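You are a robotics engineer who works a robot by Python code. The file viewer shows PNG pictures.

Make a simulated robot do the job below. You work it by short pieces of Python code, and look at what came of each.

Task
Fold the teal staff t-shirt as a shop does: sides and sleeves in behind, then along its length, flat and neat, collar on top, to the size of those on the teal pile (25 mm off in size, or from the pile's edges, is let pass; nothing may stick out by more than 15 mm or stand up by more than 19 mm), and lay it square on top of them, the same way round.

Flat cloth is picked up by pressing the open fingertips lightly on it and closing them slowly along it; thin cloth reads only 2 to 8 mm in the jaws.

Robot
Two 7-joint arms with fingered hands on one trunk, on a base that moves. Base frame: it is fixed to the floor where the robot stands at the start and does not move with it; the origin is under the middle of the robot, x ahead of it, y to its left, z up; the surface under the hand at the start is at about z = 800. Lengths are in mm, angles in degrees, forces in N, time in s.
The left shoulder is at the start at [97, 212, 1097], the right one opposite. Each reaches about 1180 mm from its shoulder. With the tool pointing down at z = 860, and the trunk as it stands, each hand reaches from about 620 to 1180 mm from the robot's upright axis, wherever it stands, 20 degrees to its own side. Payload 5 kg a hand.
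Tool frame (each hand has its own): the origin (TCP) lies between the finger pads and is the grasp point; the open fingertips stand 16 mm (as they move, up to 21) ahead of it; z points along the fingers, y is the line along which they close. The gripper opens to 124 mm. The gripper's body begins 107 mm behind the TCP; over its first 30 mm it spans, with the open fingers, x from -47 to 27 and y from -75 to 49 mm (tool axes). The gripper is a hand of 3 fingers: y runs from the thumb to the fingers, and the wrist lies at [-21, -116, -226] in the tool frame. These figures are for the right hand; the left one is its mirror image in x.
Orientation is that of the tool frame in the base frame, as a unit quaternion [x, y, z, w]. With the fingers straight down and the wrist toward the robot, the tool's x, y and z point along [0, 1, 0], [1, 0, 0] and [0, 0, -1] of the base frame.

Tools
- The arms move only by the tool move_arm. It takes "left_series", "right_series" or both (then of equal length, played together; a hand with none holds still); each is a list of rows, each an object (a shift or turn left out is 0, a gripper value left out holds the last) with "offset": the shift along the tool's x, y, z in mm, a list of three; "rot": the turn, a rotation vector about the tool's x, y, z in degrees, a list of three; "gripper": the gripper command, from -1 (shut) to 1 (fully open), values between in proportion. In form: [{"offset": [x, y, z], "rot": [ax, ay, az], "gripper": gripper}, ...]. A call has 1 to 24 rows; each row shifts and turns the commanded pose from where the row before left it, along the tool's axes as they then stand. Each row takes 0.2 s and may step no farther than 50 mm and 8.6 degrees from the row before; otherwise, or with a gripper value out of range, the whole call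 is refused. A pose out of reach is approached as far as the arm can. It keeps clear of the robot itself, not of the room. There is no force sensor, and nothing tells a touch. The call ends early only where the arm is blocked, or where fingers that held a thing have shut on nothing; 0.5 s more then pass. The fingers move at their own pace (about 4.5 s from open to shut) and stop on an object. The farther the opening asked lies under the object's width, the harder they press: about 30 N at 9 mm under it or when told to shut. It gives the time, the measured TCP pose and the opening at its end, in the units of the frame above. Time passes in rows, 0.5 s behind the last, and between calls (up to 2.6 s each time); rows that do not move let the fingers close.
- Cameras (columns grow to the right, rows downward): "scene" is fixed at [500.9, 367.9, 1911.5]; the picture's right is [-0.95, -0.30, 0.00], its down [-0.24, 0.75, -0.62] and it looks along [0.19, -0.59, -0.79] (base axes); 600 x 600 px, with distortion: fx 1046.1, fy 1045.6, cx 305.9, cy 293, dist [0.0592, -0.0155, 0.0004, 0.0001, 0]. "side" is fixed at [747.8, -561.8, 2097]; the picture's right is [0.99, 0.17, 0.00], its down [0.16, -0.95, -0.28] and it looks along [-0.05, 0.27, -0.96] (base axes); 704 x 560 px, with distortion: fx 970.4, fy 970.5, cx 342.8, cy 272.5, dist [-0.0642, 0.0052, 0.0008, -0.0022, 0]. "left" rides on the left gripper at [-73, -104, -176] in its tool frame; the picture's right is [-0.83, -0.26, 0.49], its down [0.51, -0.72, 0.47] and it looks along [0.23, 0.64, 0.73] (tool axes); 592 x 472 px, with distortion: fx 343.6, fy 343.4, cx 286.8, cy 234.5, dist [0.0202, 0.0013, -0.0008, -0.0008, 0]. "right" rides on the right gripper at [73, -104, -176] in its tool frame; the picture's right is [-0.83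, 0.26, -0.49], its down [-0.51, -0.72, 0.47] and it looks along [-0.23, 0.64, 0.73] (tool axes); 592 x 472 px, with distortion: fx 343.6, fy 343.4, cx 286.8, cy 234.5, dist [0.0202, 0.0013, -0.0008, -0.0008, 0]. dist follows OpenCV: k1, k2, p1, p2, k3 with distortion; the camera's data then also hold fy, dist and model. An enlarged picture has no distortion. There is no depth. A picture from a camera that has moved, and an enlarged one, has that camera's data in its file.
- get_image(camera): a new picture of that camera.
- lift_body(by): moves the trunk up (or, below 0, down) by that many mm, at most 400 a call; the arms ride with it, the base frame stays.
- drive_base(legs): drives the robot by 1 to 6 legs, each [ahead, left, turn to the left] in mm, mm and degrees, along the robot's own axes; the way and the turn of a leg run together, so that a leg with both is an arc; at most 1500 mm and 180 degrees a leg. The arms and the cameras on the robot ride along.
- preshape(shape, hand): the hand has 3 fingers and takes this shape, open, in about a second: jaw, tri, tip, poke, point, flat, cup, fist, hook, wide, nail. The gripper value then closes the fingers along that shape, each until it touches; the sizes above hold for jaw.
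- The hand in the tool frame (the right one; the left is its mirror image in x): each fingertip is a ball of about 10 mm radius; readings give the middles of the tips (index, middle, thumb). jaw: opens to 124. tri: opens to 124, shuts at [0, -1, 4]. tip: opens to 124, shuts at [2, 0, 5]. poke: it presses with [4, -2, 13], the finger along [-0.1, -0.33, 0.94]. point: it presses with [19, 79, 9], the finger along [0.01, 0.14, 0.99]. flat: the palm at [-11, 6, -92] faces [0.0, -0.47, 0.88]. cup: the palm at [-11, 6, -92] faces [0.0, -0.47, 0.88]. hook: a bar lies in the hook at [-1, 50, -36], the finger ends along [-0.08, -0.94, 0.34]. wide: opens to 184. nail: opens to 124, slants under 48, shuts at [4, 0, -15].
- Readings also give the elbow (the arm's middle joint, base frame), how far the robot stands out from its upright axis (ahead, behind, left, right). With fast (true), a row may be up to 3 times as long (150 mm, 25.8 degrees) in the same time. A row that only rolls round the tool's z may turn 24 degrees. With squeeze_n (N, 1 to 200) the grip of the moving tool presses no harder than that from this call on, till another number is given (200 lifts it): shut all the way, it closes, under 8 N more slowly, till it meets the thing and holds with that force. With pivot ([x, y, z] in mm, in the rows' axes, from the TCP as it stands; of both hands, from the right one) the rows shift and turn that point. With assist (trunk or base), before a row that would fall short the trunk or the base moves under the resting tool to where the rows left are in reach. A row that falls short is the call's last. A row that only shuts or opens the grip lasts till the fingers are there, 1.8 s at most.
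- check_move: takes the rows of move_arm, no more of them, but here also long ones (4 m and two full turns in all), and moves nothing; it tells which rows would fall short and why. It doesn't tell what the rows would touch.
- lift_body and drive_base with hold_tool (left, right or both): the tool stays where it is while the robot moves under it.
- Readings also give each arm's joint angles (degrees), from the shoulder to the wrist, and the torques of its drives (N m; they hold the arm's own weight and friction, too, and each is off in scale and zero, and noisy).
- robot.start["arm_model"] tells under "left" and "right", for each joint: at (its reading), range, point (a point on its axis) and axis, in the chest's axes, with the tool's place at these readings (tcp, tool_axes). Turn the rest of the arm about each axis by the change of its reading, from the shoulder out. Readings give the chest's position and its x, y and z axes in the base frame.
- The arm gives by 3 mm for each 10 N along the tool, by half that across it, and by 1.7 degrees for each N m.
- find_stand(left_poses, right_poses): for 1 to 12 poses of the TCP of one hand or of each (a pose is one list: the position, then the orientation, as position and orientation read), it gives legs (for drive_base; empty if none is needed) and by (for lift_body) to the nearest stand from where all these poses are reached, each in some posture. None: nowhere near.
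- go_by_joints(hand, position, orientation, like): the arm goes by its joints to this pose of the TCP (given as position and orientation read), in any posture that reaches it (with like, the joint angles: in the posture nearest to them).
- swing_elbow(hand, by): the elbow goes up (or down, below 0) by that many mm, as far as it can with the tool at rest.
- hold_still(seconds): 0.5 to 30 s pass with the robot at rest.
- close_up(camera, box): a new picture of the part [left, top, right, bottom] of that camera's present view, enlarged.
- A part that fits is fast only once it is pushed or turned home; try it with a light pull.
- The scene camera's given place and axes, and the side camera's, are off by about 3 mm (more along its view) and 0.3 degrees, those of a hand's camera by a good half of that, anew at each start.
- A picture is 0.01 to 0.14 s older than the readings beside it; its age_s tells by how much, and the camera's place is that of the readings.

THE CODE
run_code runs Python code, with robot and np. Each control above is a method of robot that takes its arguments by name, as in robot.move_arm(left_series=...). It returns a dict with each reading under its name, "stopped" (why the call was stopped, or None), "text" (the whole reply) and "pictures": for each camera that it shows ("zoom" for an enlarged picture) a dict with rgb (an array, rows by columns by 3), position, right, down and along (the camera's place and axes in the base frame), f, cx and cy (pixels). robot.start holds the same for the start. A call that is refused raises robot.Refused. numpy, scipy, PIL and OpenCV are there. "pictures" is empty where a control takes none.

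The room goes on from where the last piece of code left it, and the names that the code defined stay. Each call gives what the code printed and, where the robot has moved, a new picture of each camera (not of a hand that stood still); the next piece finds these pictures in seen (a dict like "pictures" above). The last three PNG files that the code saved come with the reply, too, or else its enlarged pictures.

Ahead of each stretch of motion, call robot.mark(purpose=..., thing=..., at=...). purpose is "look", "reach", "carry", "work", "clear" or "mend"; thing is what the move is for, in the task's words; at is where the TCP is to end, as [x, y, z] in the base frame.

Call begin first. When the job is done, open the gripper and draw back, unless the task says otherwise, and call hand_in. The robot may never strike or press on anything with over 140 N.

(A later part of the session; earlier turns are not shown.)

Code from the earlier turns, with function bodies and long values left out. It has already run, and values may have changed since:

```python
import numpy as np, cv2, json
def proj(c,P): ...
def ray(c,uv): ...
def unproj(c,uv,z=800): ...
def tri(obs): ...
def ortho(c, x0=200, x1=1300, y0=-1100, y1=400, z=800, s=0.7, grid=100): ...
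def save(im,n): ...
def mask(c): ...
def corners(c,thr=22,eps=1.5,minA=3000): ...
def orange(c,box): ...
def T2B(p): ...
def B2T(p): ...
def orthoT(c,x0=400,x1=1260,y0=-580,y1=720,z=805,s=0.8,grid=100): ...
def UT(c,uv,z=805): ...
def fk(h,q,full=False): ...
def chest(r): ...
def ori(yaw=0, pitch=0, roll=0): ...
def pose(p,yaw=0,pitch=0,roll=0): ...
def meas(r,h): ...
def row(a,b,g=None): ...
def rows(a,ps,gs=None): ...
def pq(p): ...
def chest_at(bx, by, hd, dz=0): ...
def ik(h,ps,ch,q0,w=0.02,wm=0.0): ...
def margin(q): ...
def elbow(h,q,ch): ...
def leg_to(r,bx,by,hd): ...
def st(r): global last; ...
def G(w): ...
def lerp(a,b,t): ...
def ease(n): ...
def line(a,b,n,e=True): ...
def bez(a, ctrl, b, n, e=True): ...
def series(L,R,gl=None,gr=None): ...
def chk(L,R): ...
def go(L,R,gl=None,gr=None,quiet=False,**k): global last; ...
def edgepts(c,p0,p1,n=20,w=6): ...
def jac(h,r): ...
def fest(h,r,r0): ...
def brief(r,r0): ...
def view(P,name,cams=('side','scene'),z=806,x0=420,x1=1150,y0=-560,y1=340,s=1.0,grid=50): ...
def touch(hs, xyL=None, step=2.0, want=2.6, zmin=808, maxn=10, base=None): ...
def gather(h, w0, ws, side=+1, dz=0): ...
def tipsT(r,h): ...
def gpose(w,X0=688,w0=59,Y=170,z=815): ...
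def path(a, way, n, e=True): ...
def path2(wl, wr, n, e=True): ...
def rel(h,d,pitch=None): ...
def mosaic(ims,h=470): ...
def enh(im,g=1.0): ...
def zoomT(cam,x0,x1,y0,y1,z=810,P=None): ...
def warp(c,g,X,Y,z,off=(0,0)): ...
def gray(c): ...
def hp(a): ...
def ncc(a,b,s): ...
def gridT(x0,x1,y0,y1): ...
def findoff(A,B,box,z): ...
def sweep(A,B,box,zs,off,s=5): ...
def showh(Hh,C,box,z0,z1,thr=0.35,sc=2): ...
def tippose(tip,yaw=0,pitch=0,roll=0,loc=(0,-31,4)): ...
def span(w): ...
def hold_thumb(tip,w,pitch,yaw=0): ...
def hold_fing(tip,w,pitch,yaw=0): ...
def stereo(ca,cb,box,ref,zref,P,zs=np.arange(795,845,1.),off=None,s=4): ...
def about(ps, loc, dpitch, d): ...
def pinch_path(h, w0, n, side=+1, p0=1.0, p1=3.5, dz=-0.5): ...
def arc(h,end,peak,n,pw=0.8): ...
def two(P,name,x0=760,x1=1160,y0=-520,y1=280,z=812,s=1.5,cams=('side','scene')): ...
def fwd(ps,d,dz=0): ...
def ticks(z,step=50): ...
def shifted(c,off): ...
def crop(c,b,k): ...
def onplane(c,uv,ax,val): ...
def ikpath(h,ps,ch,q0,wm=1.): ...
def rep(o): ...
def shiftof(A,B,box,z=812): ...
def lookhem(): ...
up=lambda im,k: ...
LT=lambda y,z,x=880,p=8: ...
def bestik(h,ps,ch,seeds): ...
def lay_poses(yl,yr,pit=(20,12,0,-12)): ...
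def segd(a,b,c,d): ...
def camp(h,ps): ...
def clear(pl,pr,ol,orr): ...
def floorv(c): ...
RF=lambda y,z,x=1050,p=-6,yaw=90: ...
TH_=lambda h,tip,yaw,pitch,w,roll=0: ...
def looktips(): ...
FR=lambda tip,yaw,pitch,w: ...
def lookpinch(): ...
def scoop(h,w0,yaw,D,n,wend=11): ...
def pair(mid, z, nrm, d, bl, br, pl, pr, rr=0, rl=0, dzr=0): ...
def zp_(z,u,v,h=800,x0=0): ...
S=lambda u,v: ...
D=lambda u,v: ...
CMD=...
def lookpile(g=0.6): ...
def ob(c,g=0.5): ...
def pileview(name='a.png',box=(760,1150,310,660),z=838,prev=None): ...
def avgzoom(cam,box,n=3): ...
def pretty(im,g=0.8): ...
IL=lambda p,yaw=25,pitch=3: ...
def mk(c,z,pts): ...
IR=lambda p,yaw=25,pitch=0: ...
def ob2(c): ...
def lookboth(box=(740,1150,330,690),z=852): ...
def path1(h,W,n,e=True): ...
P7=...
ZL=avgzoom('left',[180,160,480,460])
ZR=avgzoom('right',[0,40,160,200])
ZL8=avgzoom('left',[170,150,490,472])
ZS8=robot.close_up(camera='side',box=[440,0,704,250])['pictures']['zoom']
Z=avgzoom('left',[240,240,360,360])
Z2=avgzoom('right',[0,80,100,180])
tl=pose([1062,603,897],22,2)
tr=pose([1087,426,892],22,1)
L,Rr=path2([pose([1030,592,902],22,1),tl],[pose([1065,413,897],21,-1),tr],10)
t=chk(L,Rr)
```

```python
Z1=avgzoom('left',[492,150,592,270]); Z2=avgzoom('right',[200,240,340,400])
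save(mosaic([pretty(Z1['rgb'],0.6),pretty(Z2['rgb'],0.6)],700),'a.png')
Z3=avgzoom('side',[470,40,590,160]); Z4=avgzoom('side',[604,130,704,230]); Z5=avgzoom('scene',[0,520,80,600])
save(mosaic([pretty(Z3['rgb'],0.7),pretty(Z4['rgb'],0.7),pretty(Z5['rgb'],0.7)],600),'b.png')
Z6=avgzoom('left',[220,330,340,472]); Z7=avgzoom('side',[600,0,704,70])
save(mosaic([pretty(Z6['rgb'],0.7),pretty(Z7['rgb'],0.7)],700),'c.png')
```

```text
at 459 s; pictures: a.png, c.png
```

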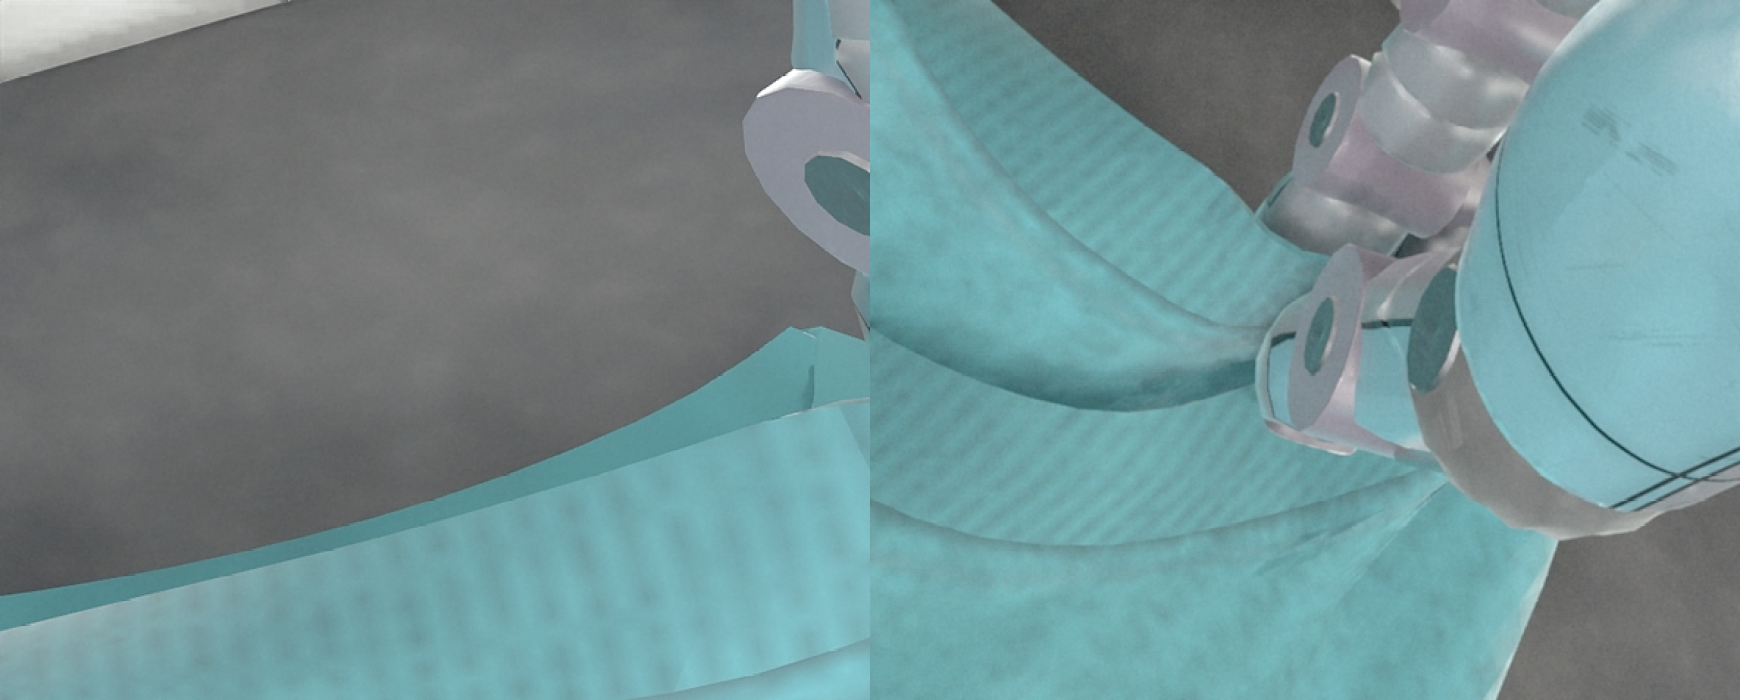

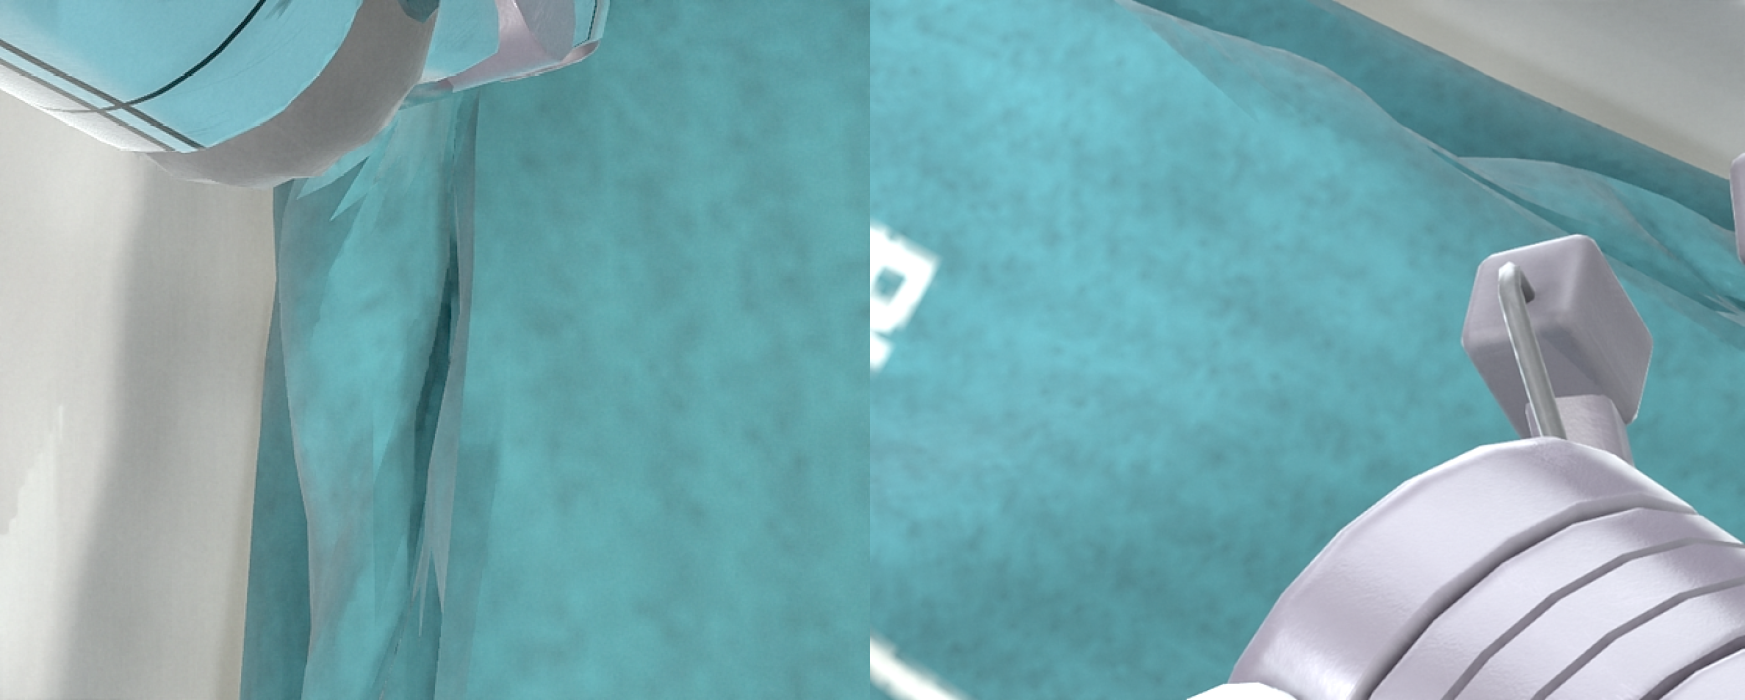

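```python
save(mosaic([pretty(Z3['rgb'],0.7),pretty(Z4['rgb'],0.7)],800),'b.png')
save(pretty(Z5['rgb'],0.7),'a.png')
```

```text
at 459 s; pictures: b.png, a.png
```

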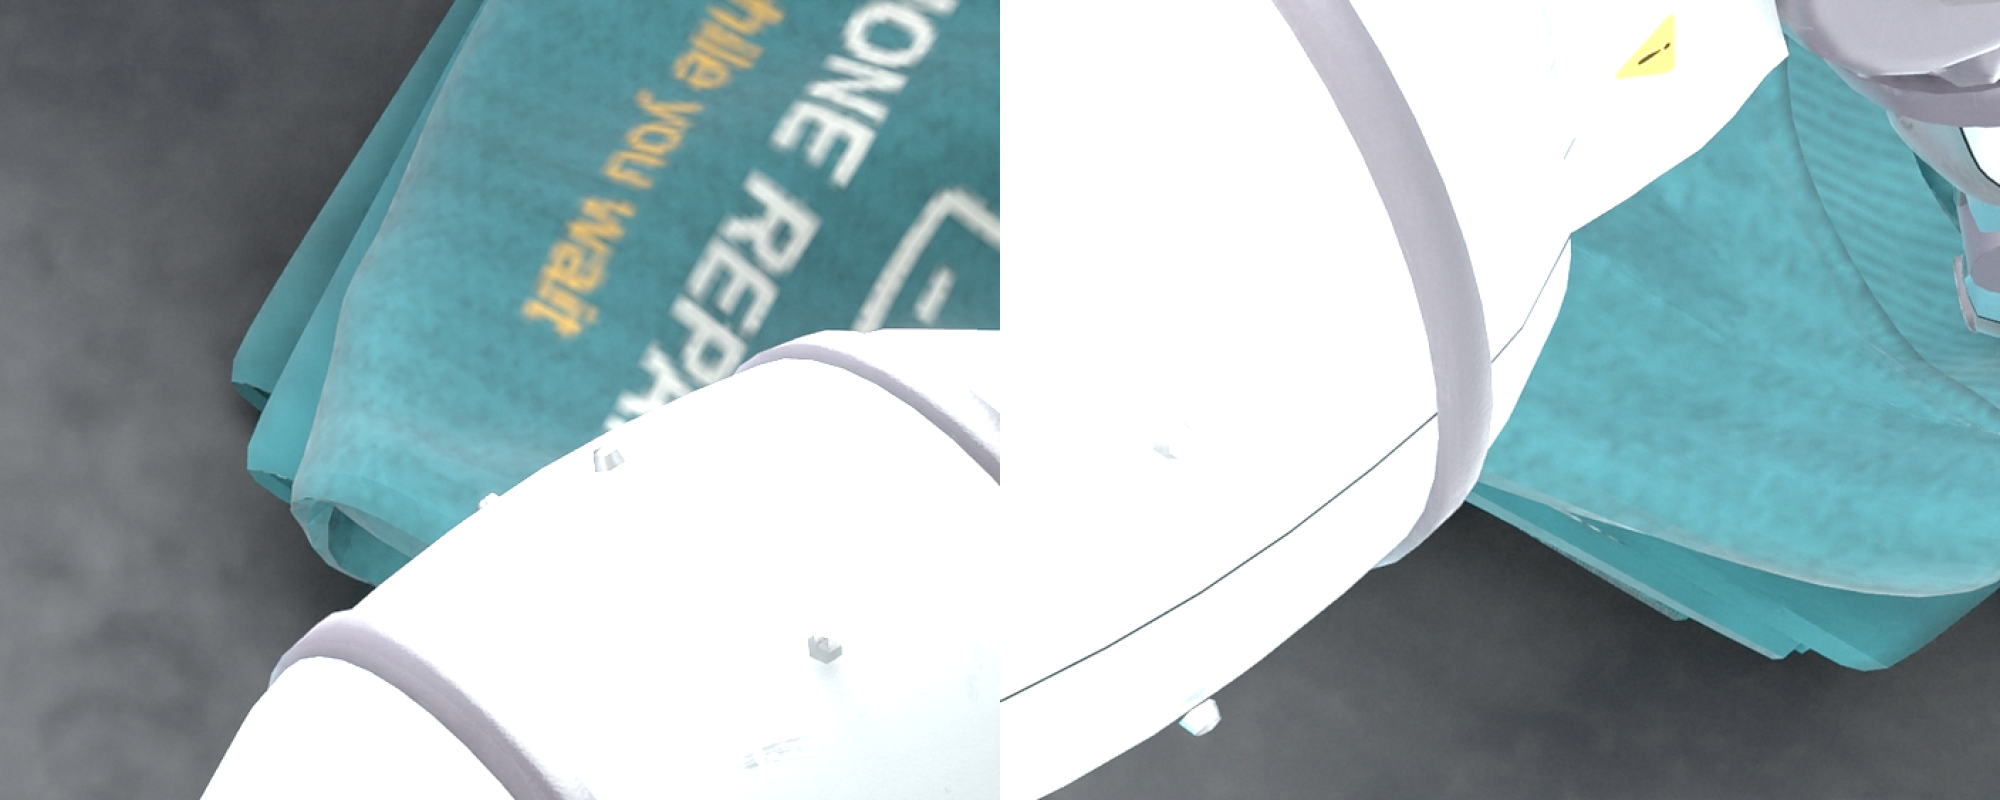

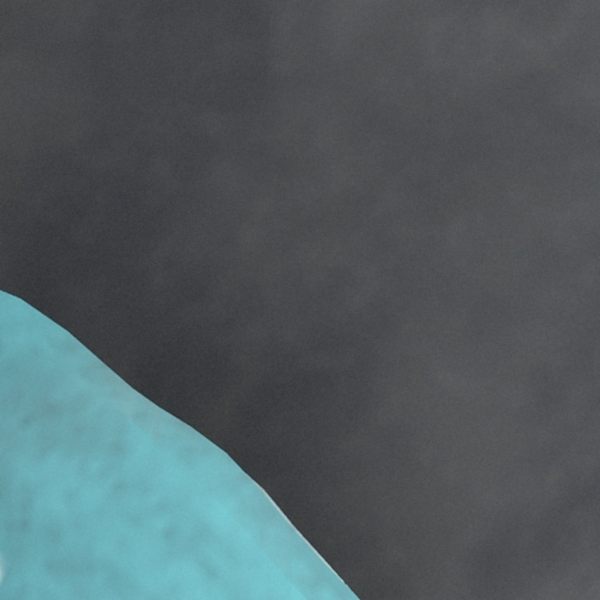

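```python
tr=pose([1084,421,879],22,0)
robot.mark(purpose='mend',thing='teal staff t-shirt, let go of the right shoulder and reach the fold',at=np.round(TH_('right',(768,384,890),26,7.5,46)[0]).tolist())
Rr=line(CMD['right'],tr,3)
r=go(None,Rr+[tr],gr=[0,0,0,46],quiet=True)
Z1=avgzoom('left',[392,120,592,320]); Z2=avgzoom('right',[130,180,390,440])
save(mosaic([pretty(Z1['rgb'],0.6),pretty(Z2['rgb'],0.6)],700),'a.png')
Rr=path1('right',[pose([1078,418,915],22,1),pose([1020,390,950],24,4),pose([900,350,960],26,6)],10)
t=chk(None,Rr)
if 'every row' in t:
    r=go(None,Rr)
    P10=lookpile()
    ZR10=avgzoom('right',[0,0,390,420]); ZL10=avgzoom('left',[170,100,592,472])
    save(mosaic([pretty(Z1['rgb'],0.6),pretty(Z2['rgb'],0.6)],700),'a.png')
    save(mosaic([pretty(ZL10['rgb']),pretty(ZR10['rgb'])],800),'b.png')
    save(np.hstack([orthoT(dict(c,rgb=pretty(c['rgb'])),730,1150,290,700,850,2,25) for c in (ZR10,P10['zoom'])]),'c.png')
```

```text
every row is in reach
right fingertips at the last pose, as now bent (base frame): [[998.0, 28.0, 957.0], [1001.0, 5.0, 957.0], [933.0, 14.0, 951.0]]
t 462.8 stopped None base [183.0, -108.0] 18.8 chest z 1106.4
  left [1061.8, 601.9, 897.3] ypr [22.1, -2.0, -0.1] w 0.0 q [132.0, 38.0, -102.0, 52.0, 85.0, -50.0, 22.0]
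     tips [[-9.5, 5.4, 6.1], [14.6, 2.5, 4.0], [-0.3, -12.5, 4.0]] tq [46.43, -2.13, 17.45, -6.59, 0.32, 2.14, -0.77]
  right [900.9, 349.2, 959.5] ypr [25.9, -6.1, 0.1] w 45.3 q [132.0, 11.0, -88.0, 90.0, 54.0, -80.0, 75.0]
     tips [[8.3, 32.8, 6.0], [-15.6, 33.5, 5.7], [0.4, -34.5, 3.5]] tq [52.18, 0.1, 12.33, -0.54, -1.69, 0.23, 0.24]
  lag {'left': [-0.2, -1.1, 0.3], 'right': [0.9, -0.8, -0.5]}
at 463 s; pictures: scene, right, side, a.png, b.png, c.png
```

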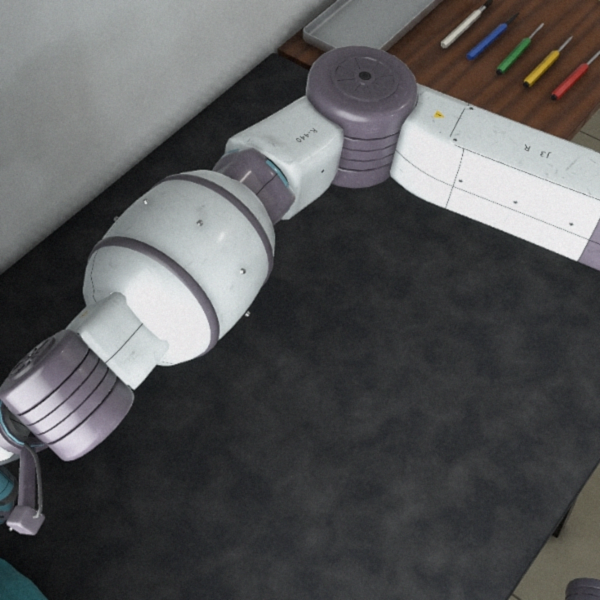

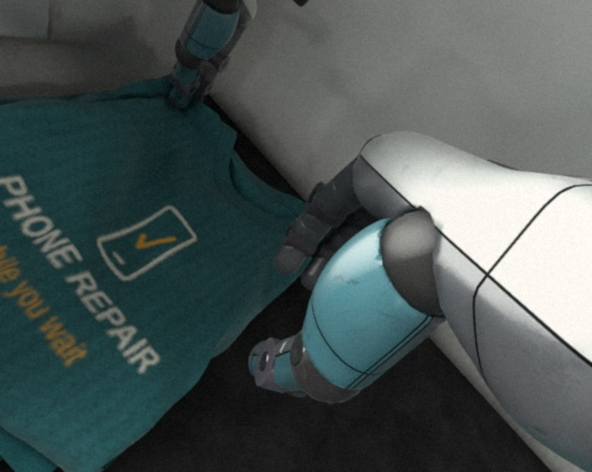

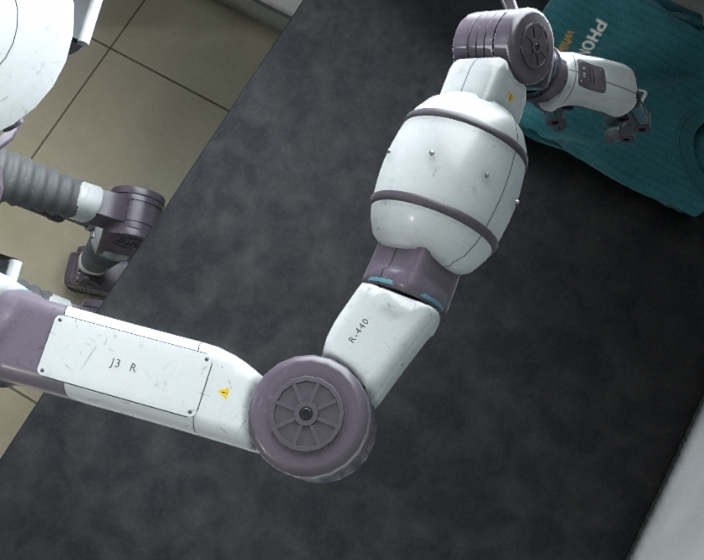

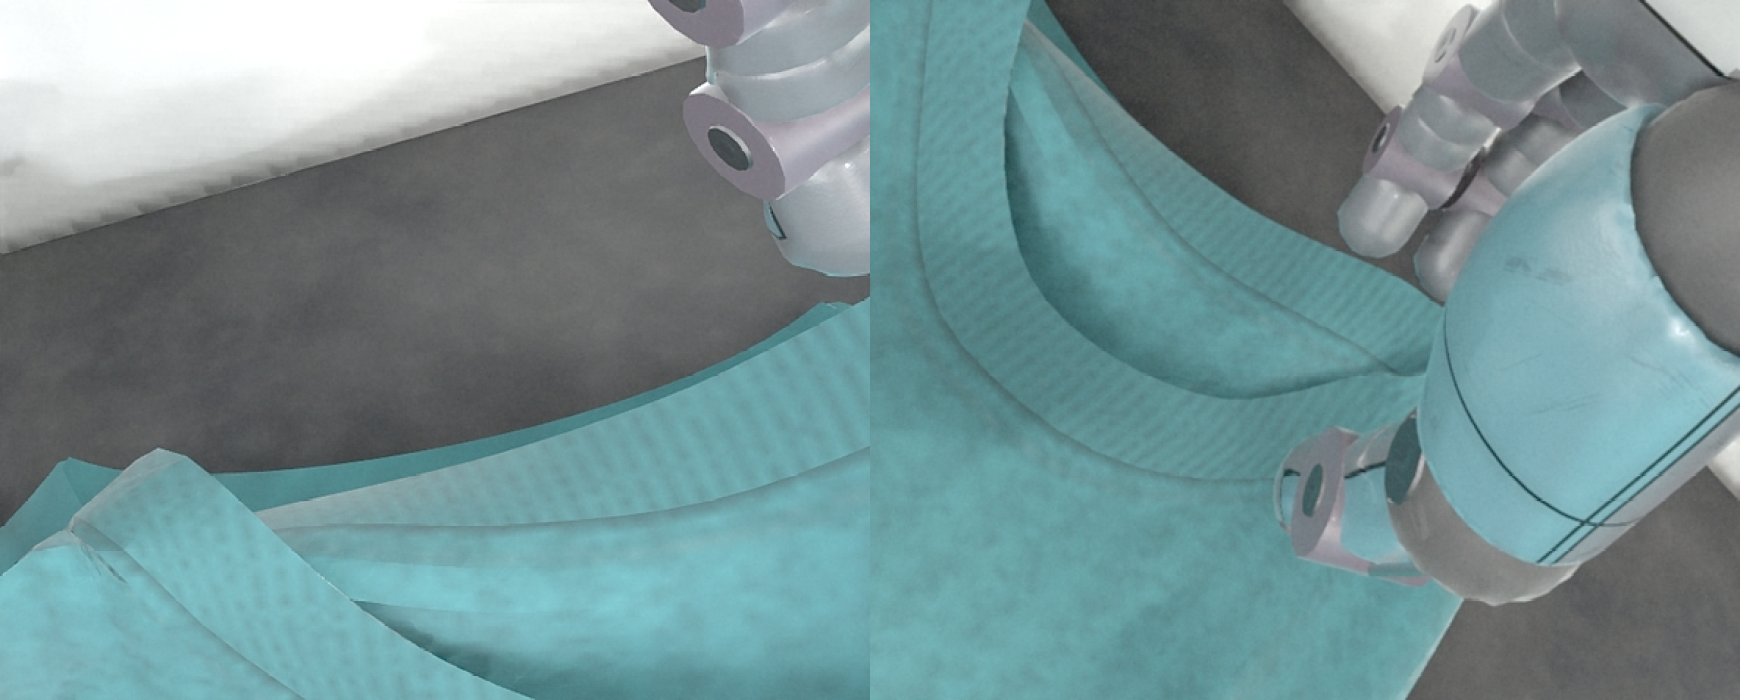

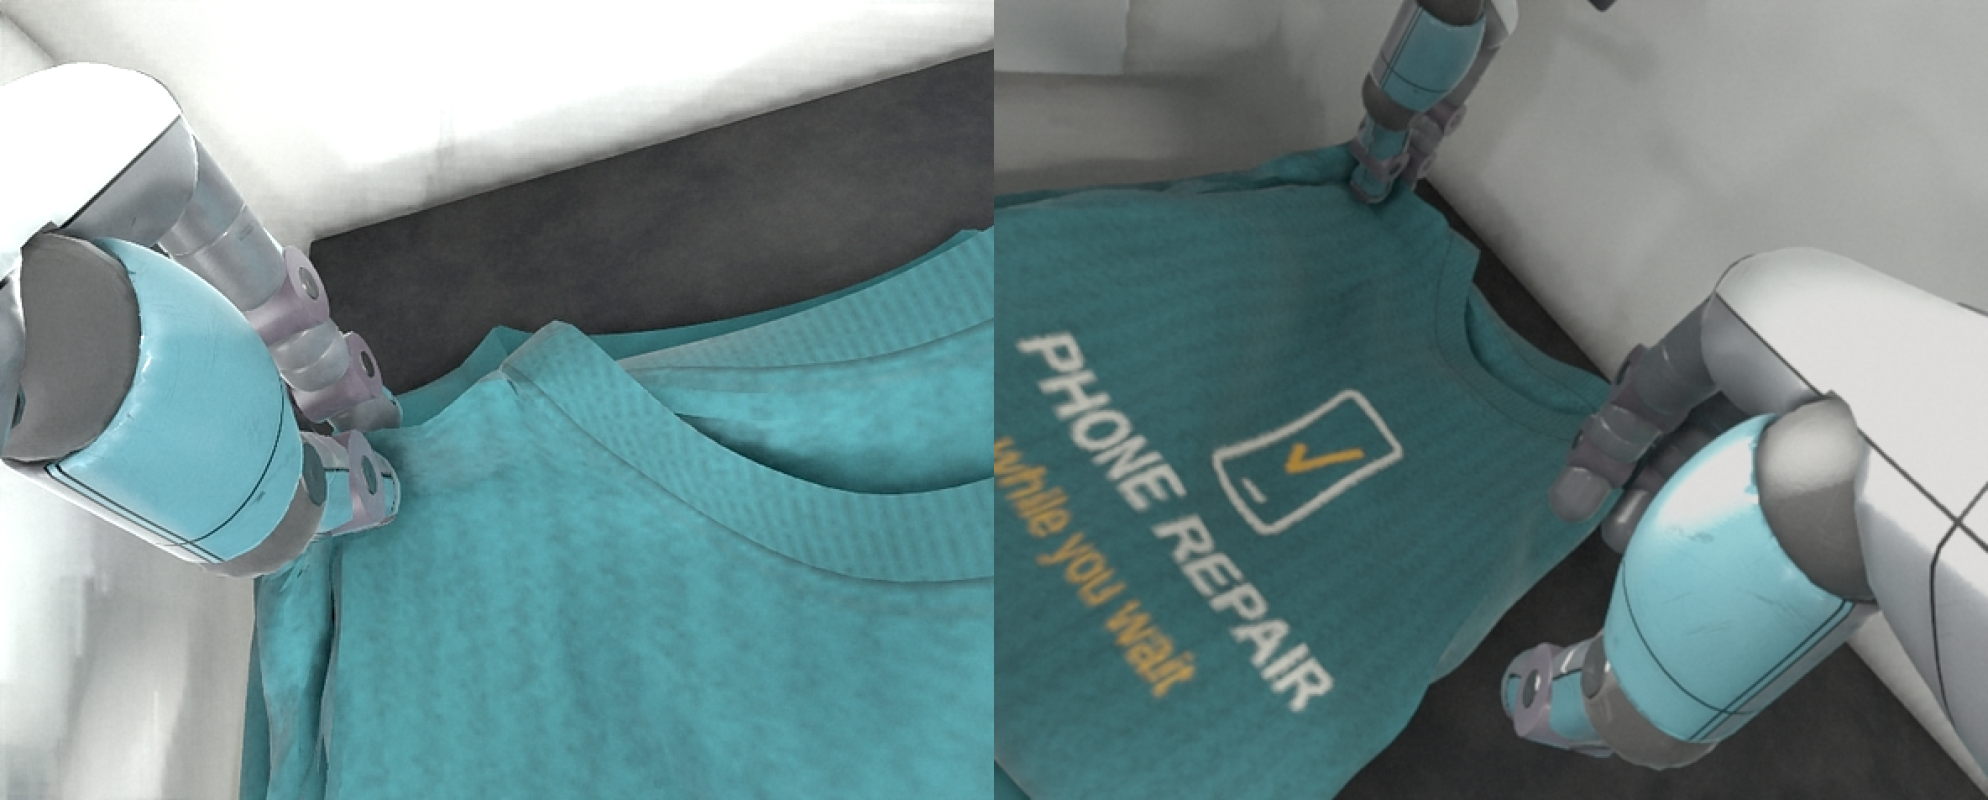

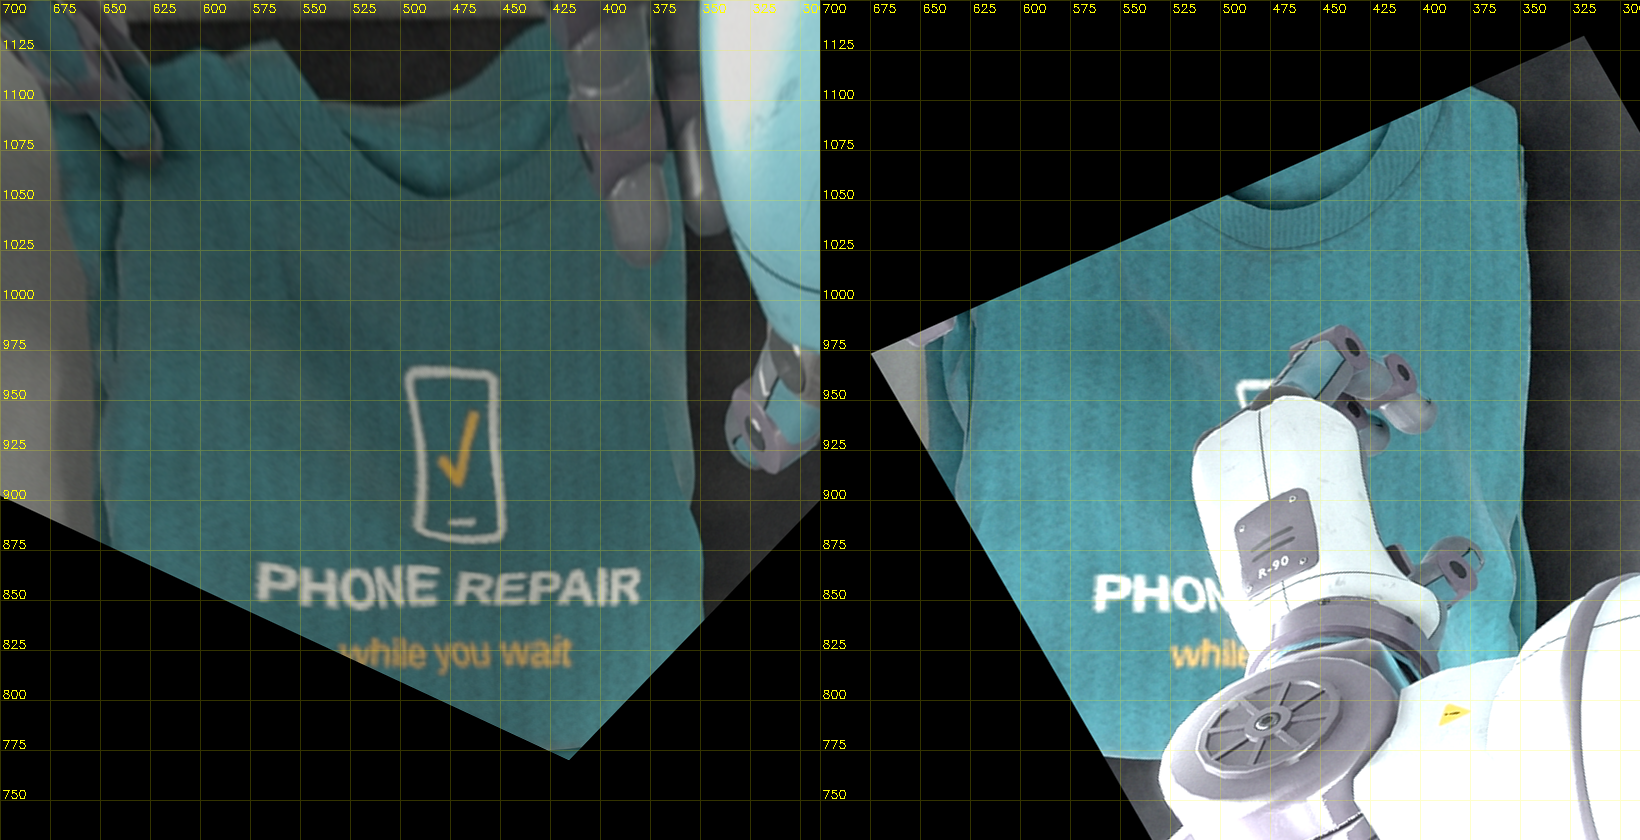

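```python
tr=TH_('right',(767,384,893),26,7.5,46)
robot.mark(purpose='reach',thing='teal staff t-shirt, right corner of the fold',at=np.round(tr[0]).tolist())
Rr=path1('right',[pose([825,378,940],26,7),tr],7)
t=chk(None,Rr)
if 'every row' in t:
    r=go(None,Rr); rfree=r
    print(tipsT(last,'right'))
    P11=lookpile()
    ZR11=avgzoom('right',[0,0,390,472])
    save(pretty(ZR11['rgb']),'b.png')
    save(np.hstack([orthoT(dict(c,rgb=pretty(c['rgb'])),730,1150,290,700,850,2,25) for c in (ZR11,P11['zoom'])]),'c.png')
```

```text
every row is in reach
right fingertips at the last pose, as now bent (base frame): [[918.0, 109.0, 900.0], [920.0, 86.0, 900.0], [852.0, 95.0, 892.0]]
t 464.6 stopped None base [183.0, -108.0] 18.8 chest z 1106.3
  left [1062.1, 602.4, 896.7] ypr [22.1, -2.0, -0.1] w 0.0 q [132.0, 38.0, -102.0, 52.0, 85.0, -50.0, 22.0]
     tips [[-9.5, 5.4, 6.1], [14.6, 2.5, 4.0], [-0.3, -12.5, 4.0]] tq [45.51, -1.72, 16.2, -6.06, 0.24, 2.1, -0.52]
  right [797.0, 398.2, 899.7] ypr [25.8, -7.3, -0.0] w 45.3 q [129.0, 3.0, -92.0, 94.0, 49.0, -85.0, 88.0]
     tips [[8.3, 32.8, 6.0], [-15.6, 33.5, 5.7], [0.4, -34.5, 3.5]] tq [49.19, 1.78, 12.0, -0.14, -2.07, 0.12, 0.43]
  lag {'left': [0.1, -0.6, -0.3], 'right': [0.6, -0.1, -1.6]}
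[[823.4 420.2 897.9]
 [834.4 398.9 898.3]
 [766.4 383.9 891.8]]
at 465 s; pictures: scene, right, side, a.png, b.png, c.png
```

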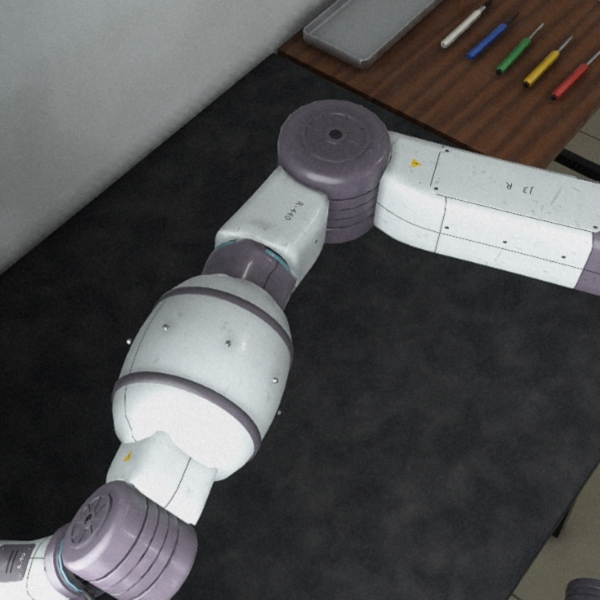

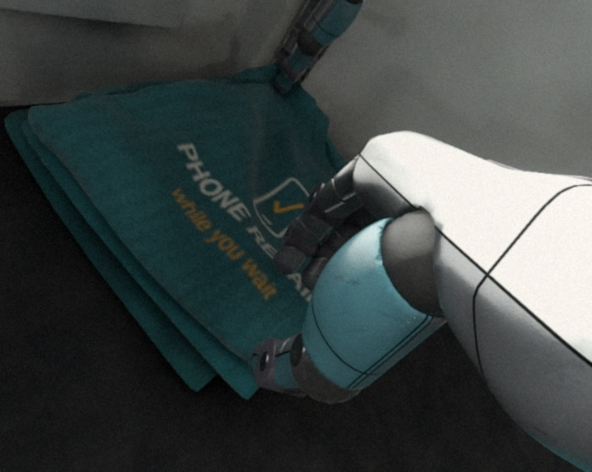

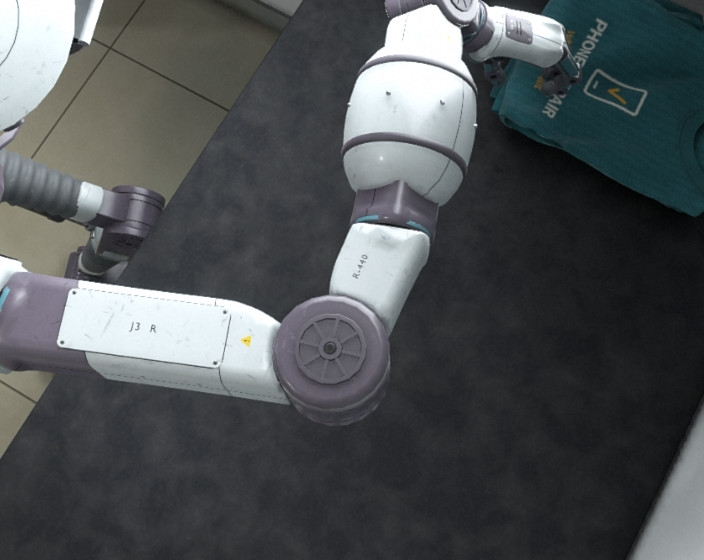

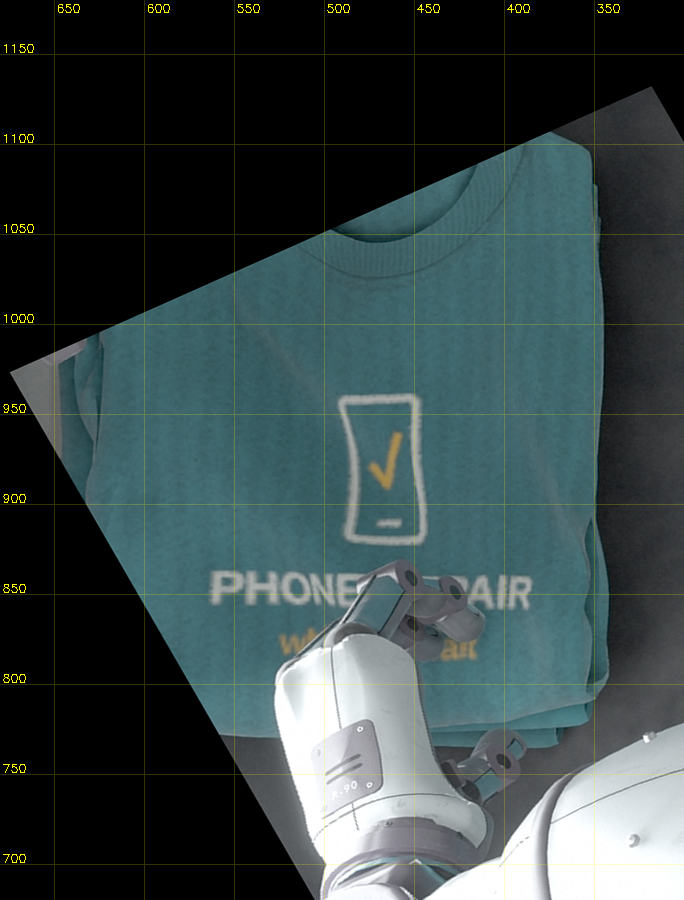

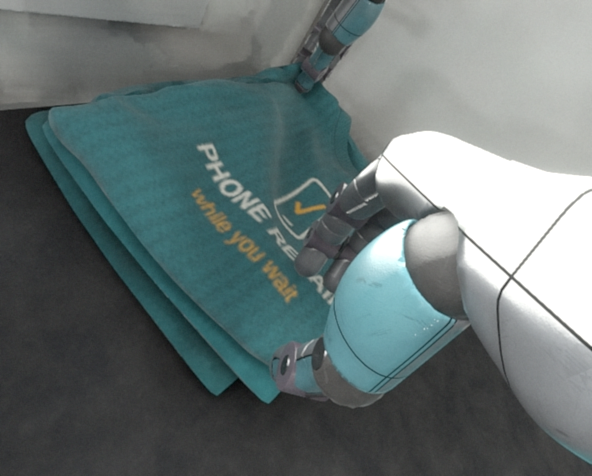

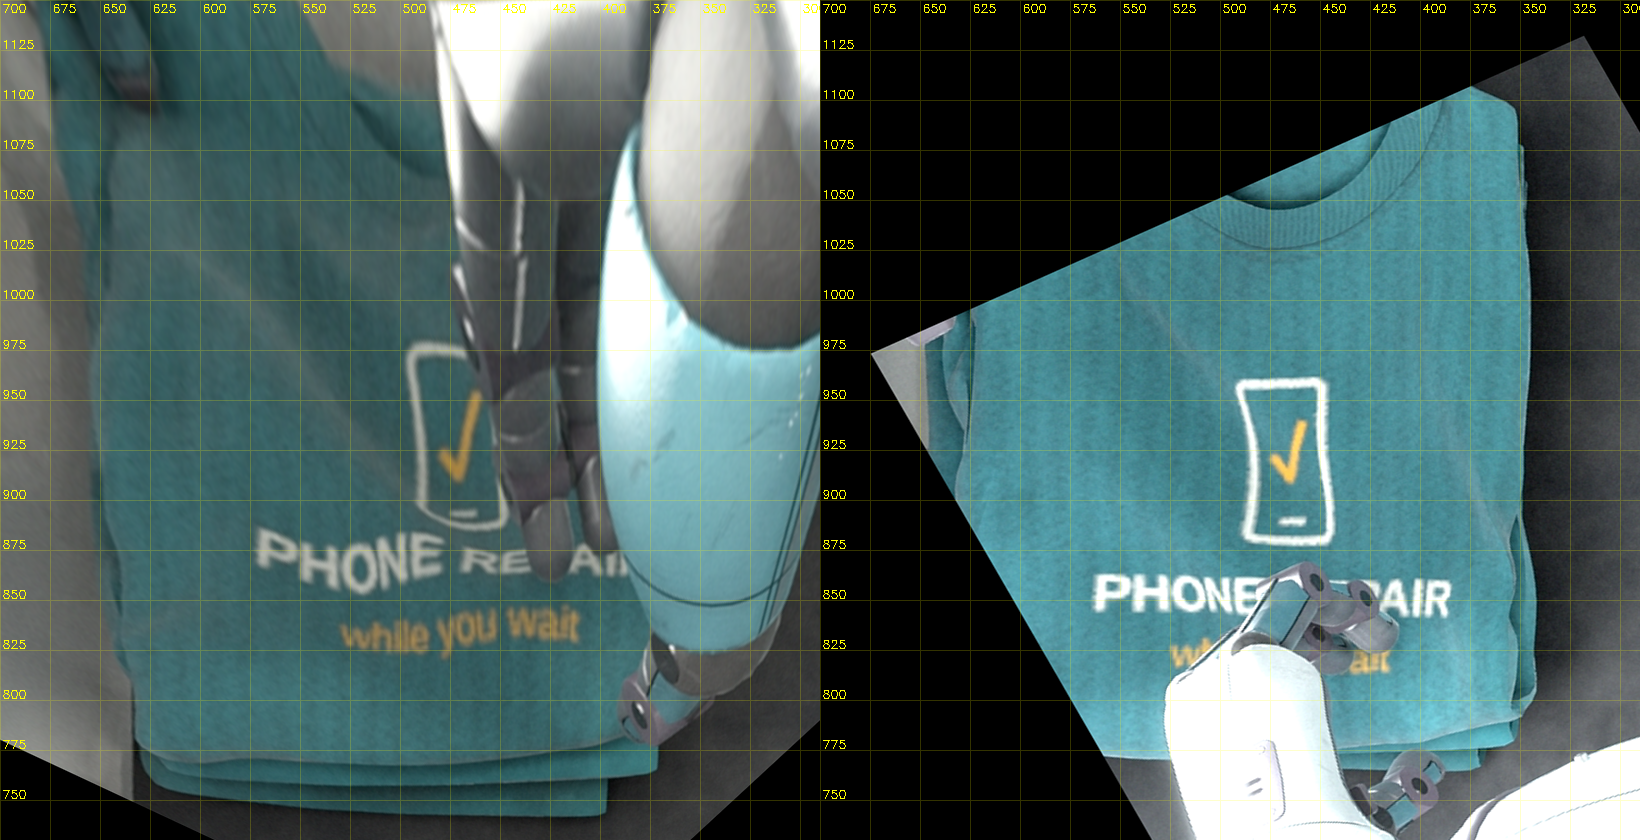

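```python
tr=TH_('right',(766,385,853.5),26,7.5,46)
r=go(None,line(CMD['right'],tr,5),quiet=True)
print(round(meas(r,'right')[0][2]-CMD['right'][0][2],1),tipsT(last,'right'),np.round(fest('right',last,rfree),1))
touch(['right'],step=1.5,want=1.4,zmin=860,base={'right':-0.3},maxn=2)
print(tipsT(last,'right'),np.round(fest('right',last,rfree),1))
ZR=avgzoom('right',[130,180,390,440]); Z3=avgzoom('side',[470,40,590,160])
save(mosaic([pretty(ZR['rgb']),pretty(Z3['rgb'])],700),'a.png')
```

```text
0.2 [[822.6 420.7 860.3]
 [833.5 399.5 860.7]
 [765.6 384.4 854. ]] [2.3 0.7 3.1]
{'right': (np.float64(860.3), np.float64(861.7), np.float64(0.3))}
[[822.  420.6 860.4]
 [832.9 399.8 860.6]
 [765.4 384.5 853.6]] [2.9 1.9 3.4]
at 467 s; pictures: scene, right, side, a.png
```

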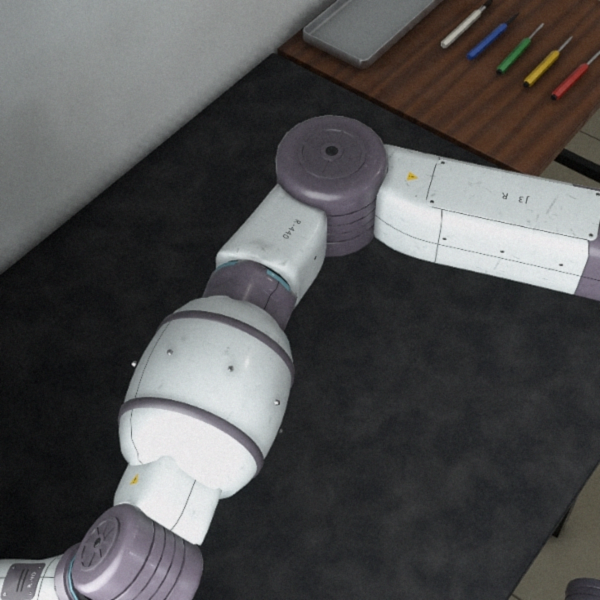

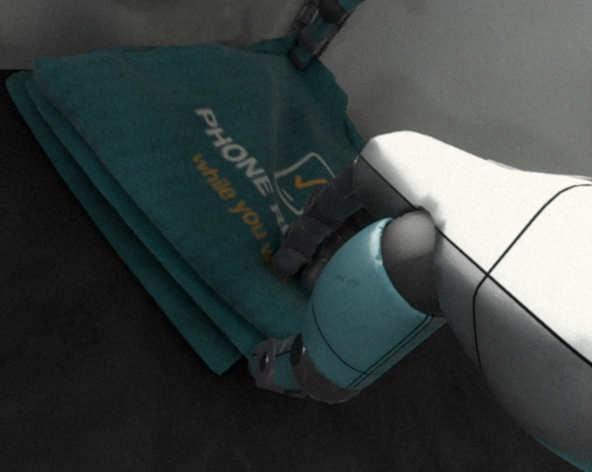

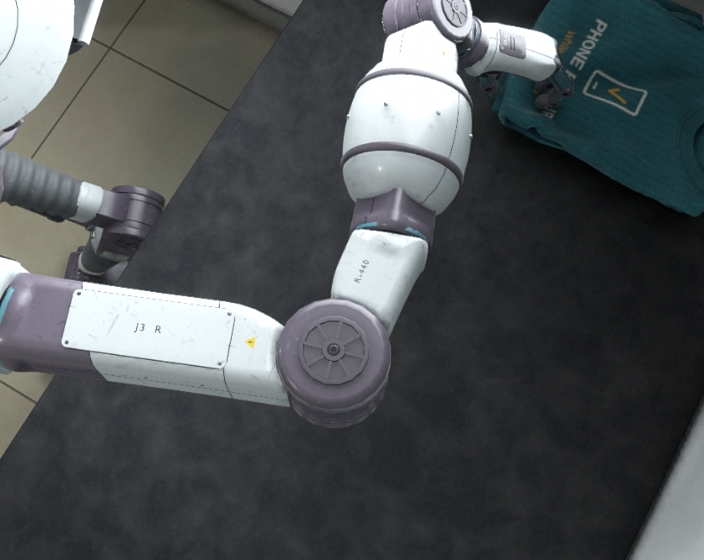

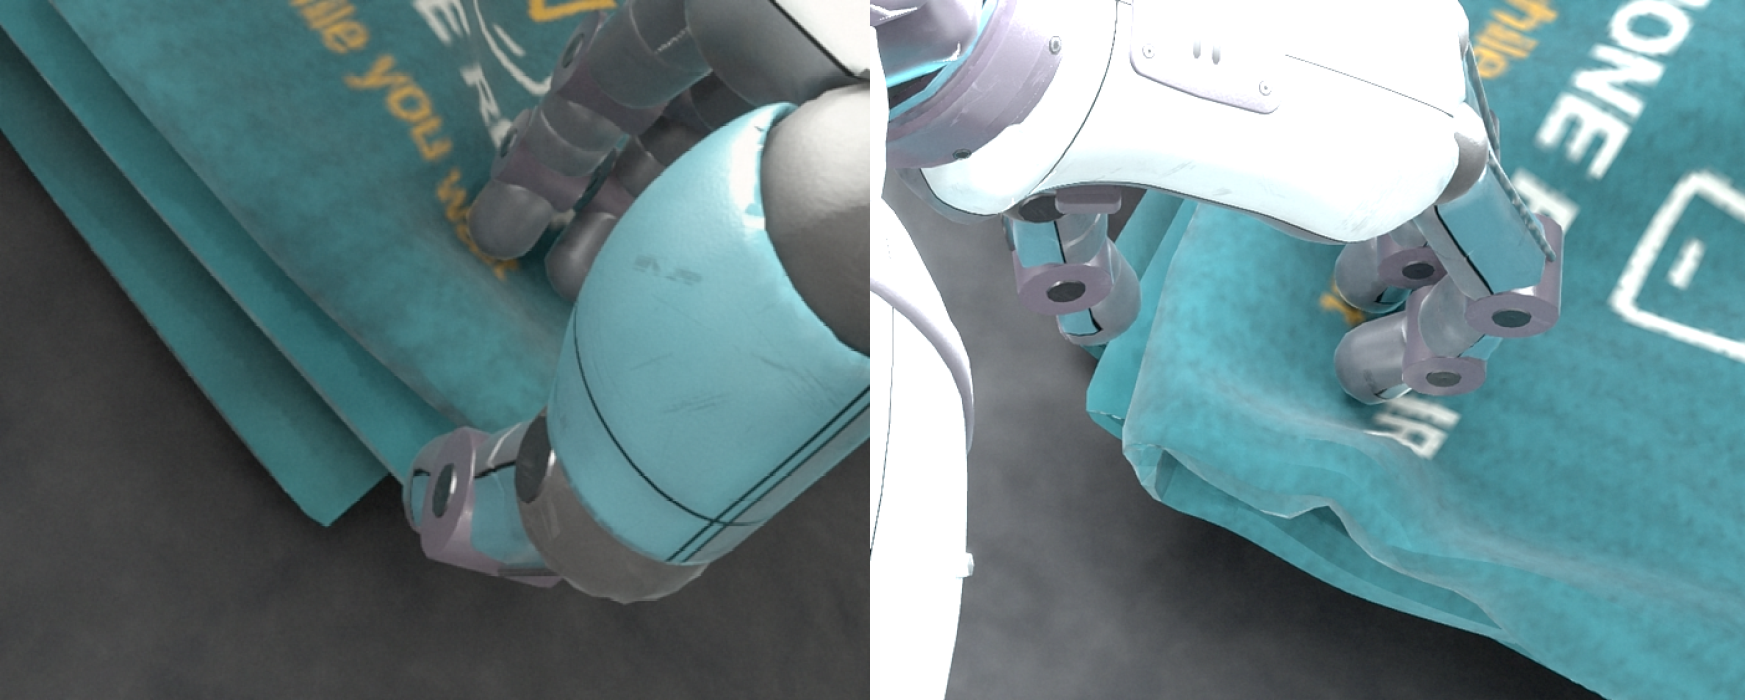

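```python
robot.mark(purpose='mend',thing='teal staff t-shirt, turn the lower half square by the fold',at=np.round(pose([776,410,873])[0]).tolist())
Rr=line(CMD['right'],fwd(CMD['right'],8,1.0),10,False); L=line(CMD['left'],pose([1052,603,893],22,2),10,False)
r=go(L+[L[-1]]*3,Rr+[Rr[-1]]*3,gl=None,gr=0,quiet=True)
print(tipsT(last,'right'),np.round(B2T(CMD['right'][0]),1))
p0=B2T(CMD['right'][0])
L,Rr=path2([pose([1049,603,892],22,2),pose([1038,603,890],22,2)],[pose(p0+[-5,2,10],26,7.5),pose(p0+[-26,9,12],24,7.5)],8)
r=go(L,Rr)
P12=lookpile(); ZL12=avgzoom('left',[170,100,592,472]); ZR12=avgzoom('right',[0,0,390,472])
save(mosaic([pretty(ZL12['rgb']),pretty(ZR12['rgb'])],700),'b.png')
save(np.hstack([orthoT(dict(c,rgb=pretty(c['rgb'])),730,1150,290,700,850,2,25) for c in (ZL12,P12['zoom'])]),'c.png')
```

```text
[[806.8 417.7 858.5]
 [818.4 392.9 859.5]
 [790.4 398.7 857.1]] [802.6 402.8 861.3]
t 472.1 stopped None base [183.0, -108.0] 18.8 chest z 1106.4
  left [1038.2, 602.9, 889.5] ypr [22.1, -2.0, -0.1] w 0.0 q [133.0, 41.0, -104.0, 59.0, 84.0, -50.0, 26.0]
     tips [[-9.5, 5.4, 6.1], [14.6, 2.5, 4.0], [-0.3, -12.5, 4.0]] tq [44.24, -3.42, 18.16, -6.95, 0.15, 1.72, -0.13]
  right [777.9, 411.4, 872.7] ypr [23.9, -7.6, 0.1] w 0.0 q [128.0, 0.0, -94.0, 94.0, 47.0, -86.0, 92.0]
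     tips [[7.7, 8.2, 5.6], [-15.6, 8.4, 4.9], [0.8, -14.6, 3.2]] tq [48.38, -2.46, 12.41, 0.76, -1.41, 0.05, 0.34]
  lag {'left': [0.2, -0.1, -0.5], 'right': [1.3, -0.4, -0.6]}
at 478 s; pictures: scene, right, left, side, a.png, b.png, c.png
```

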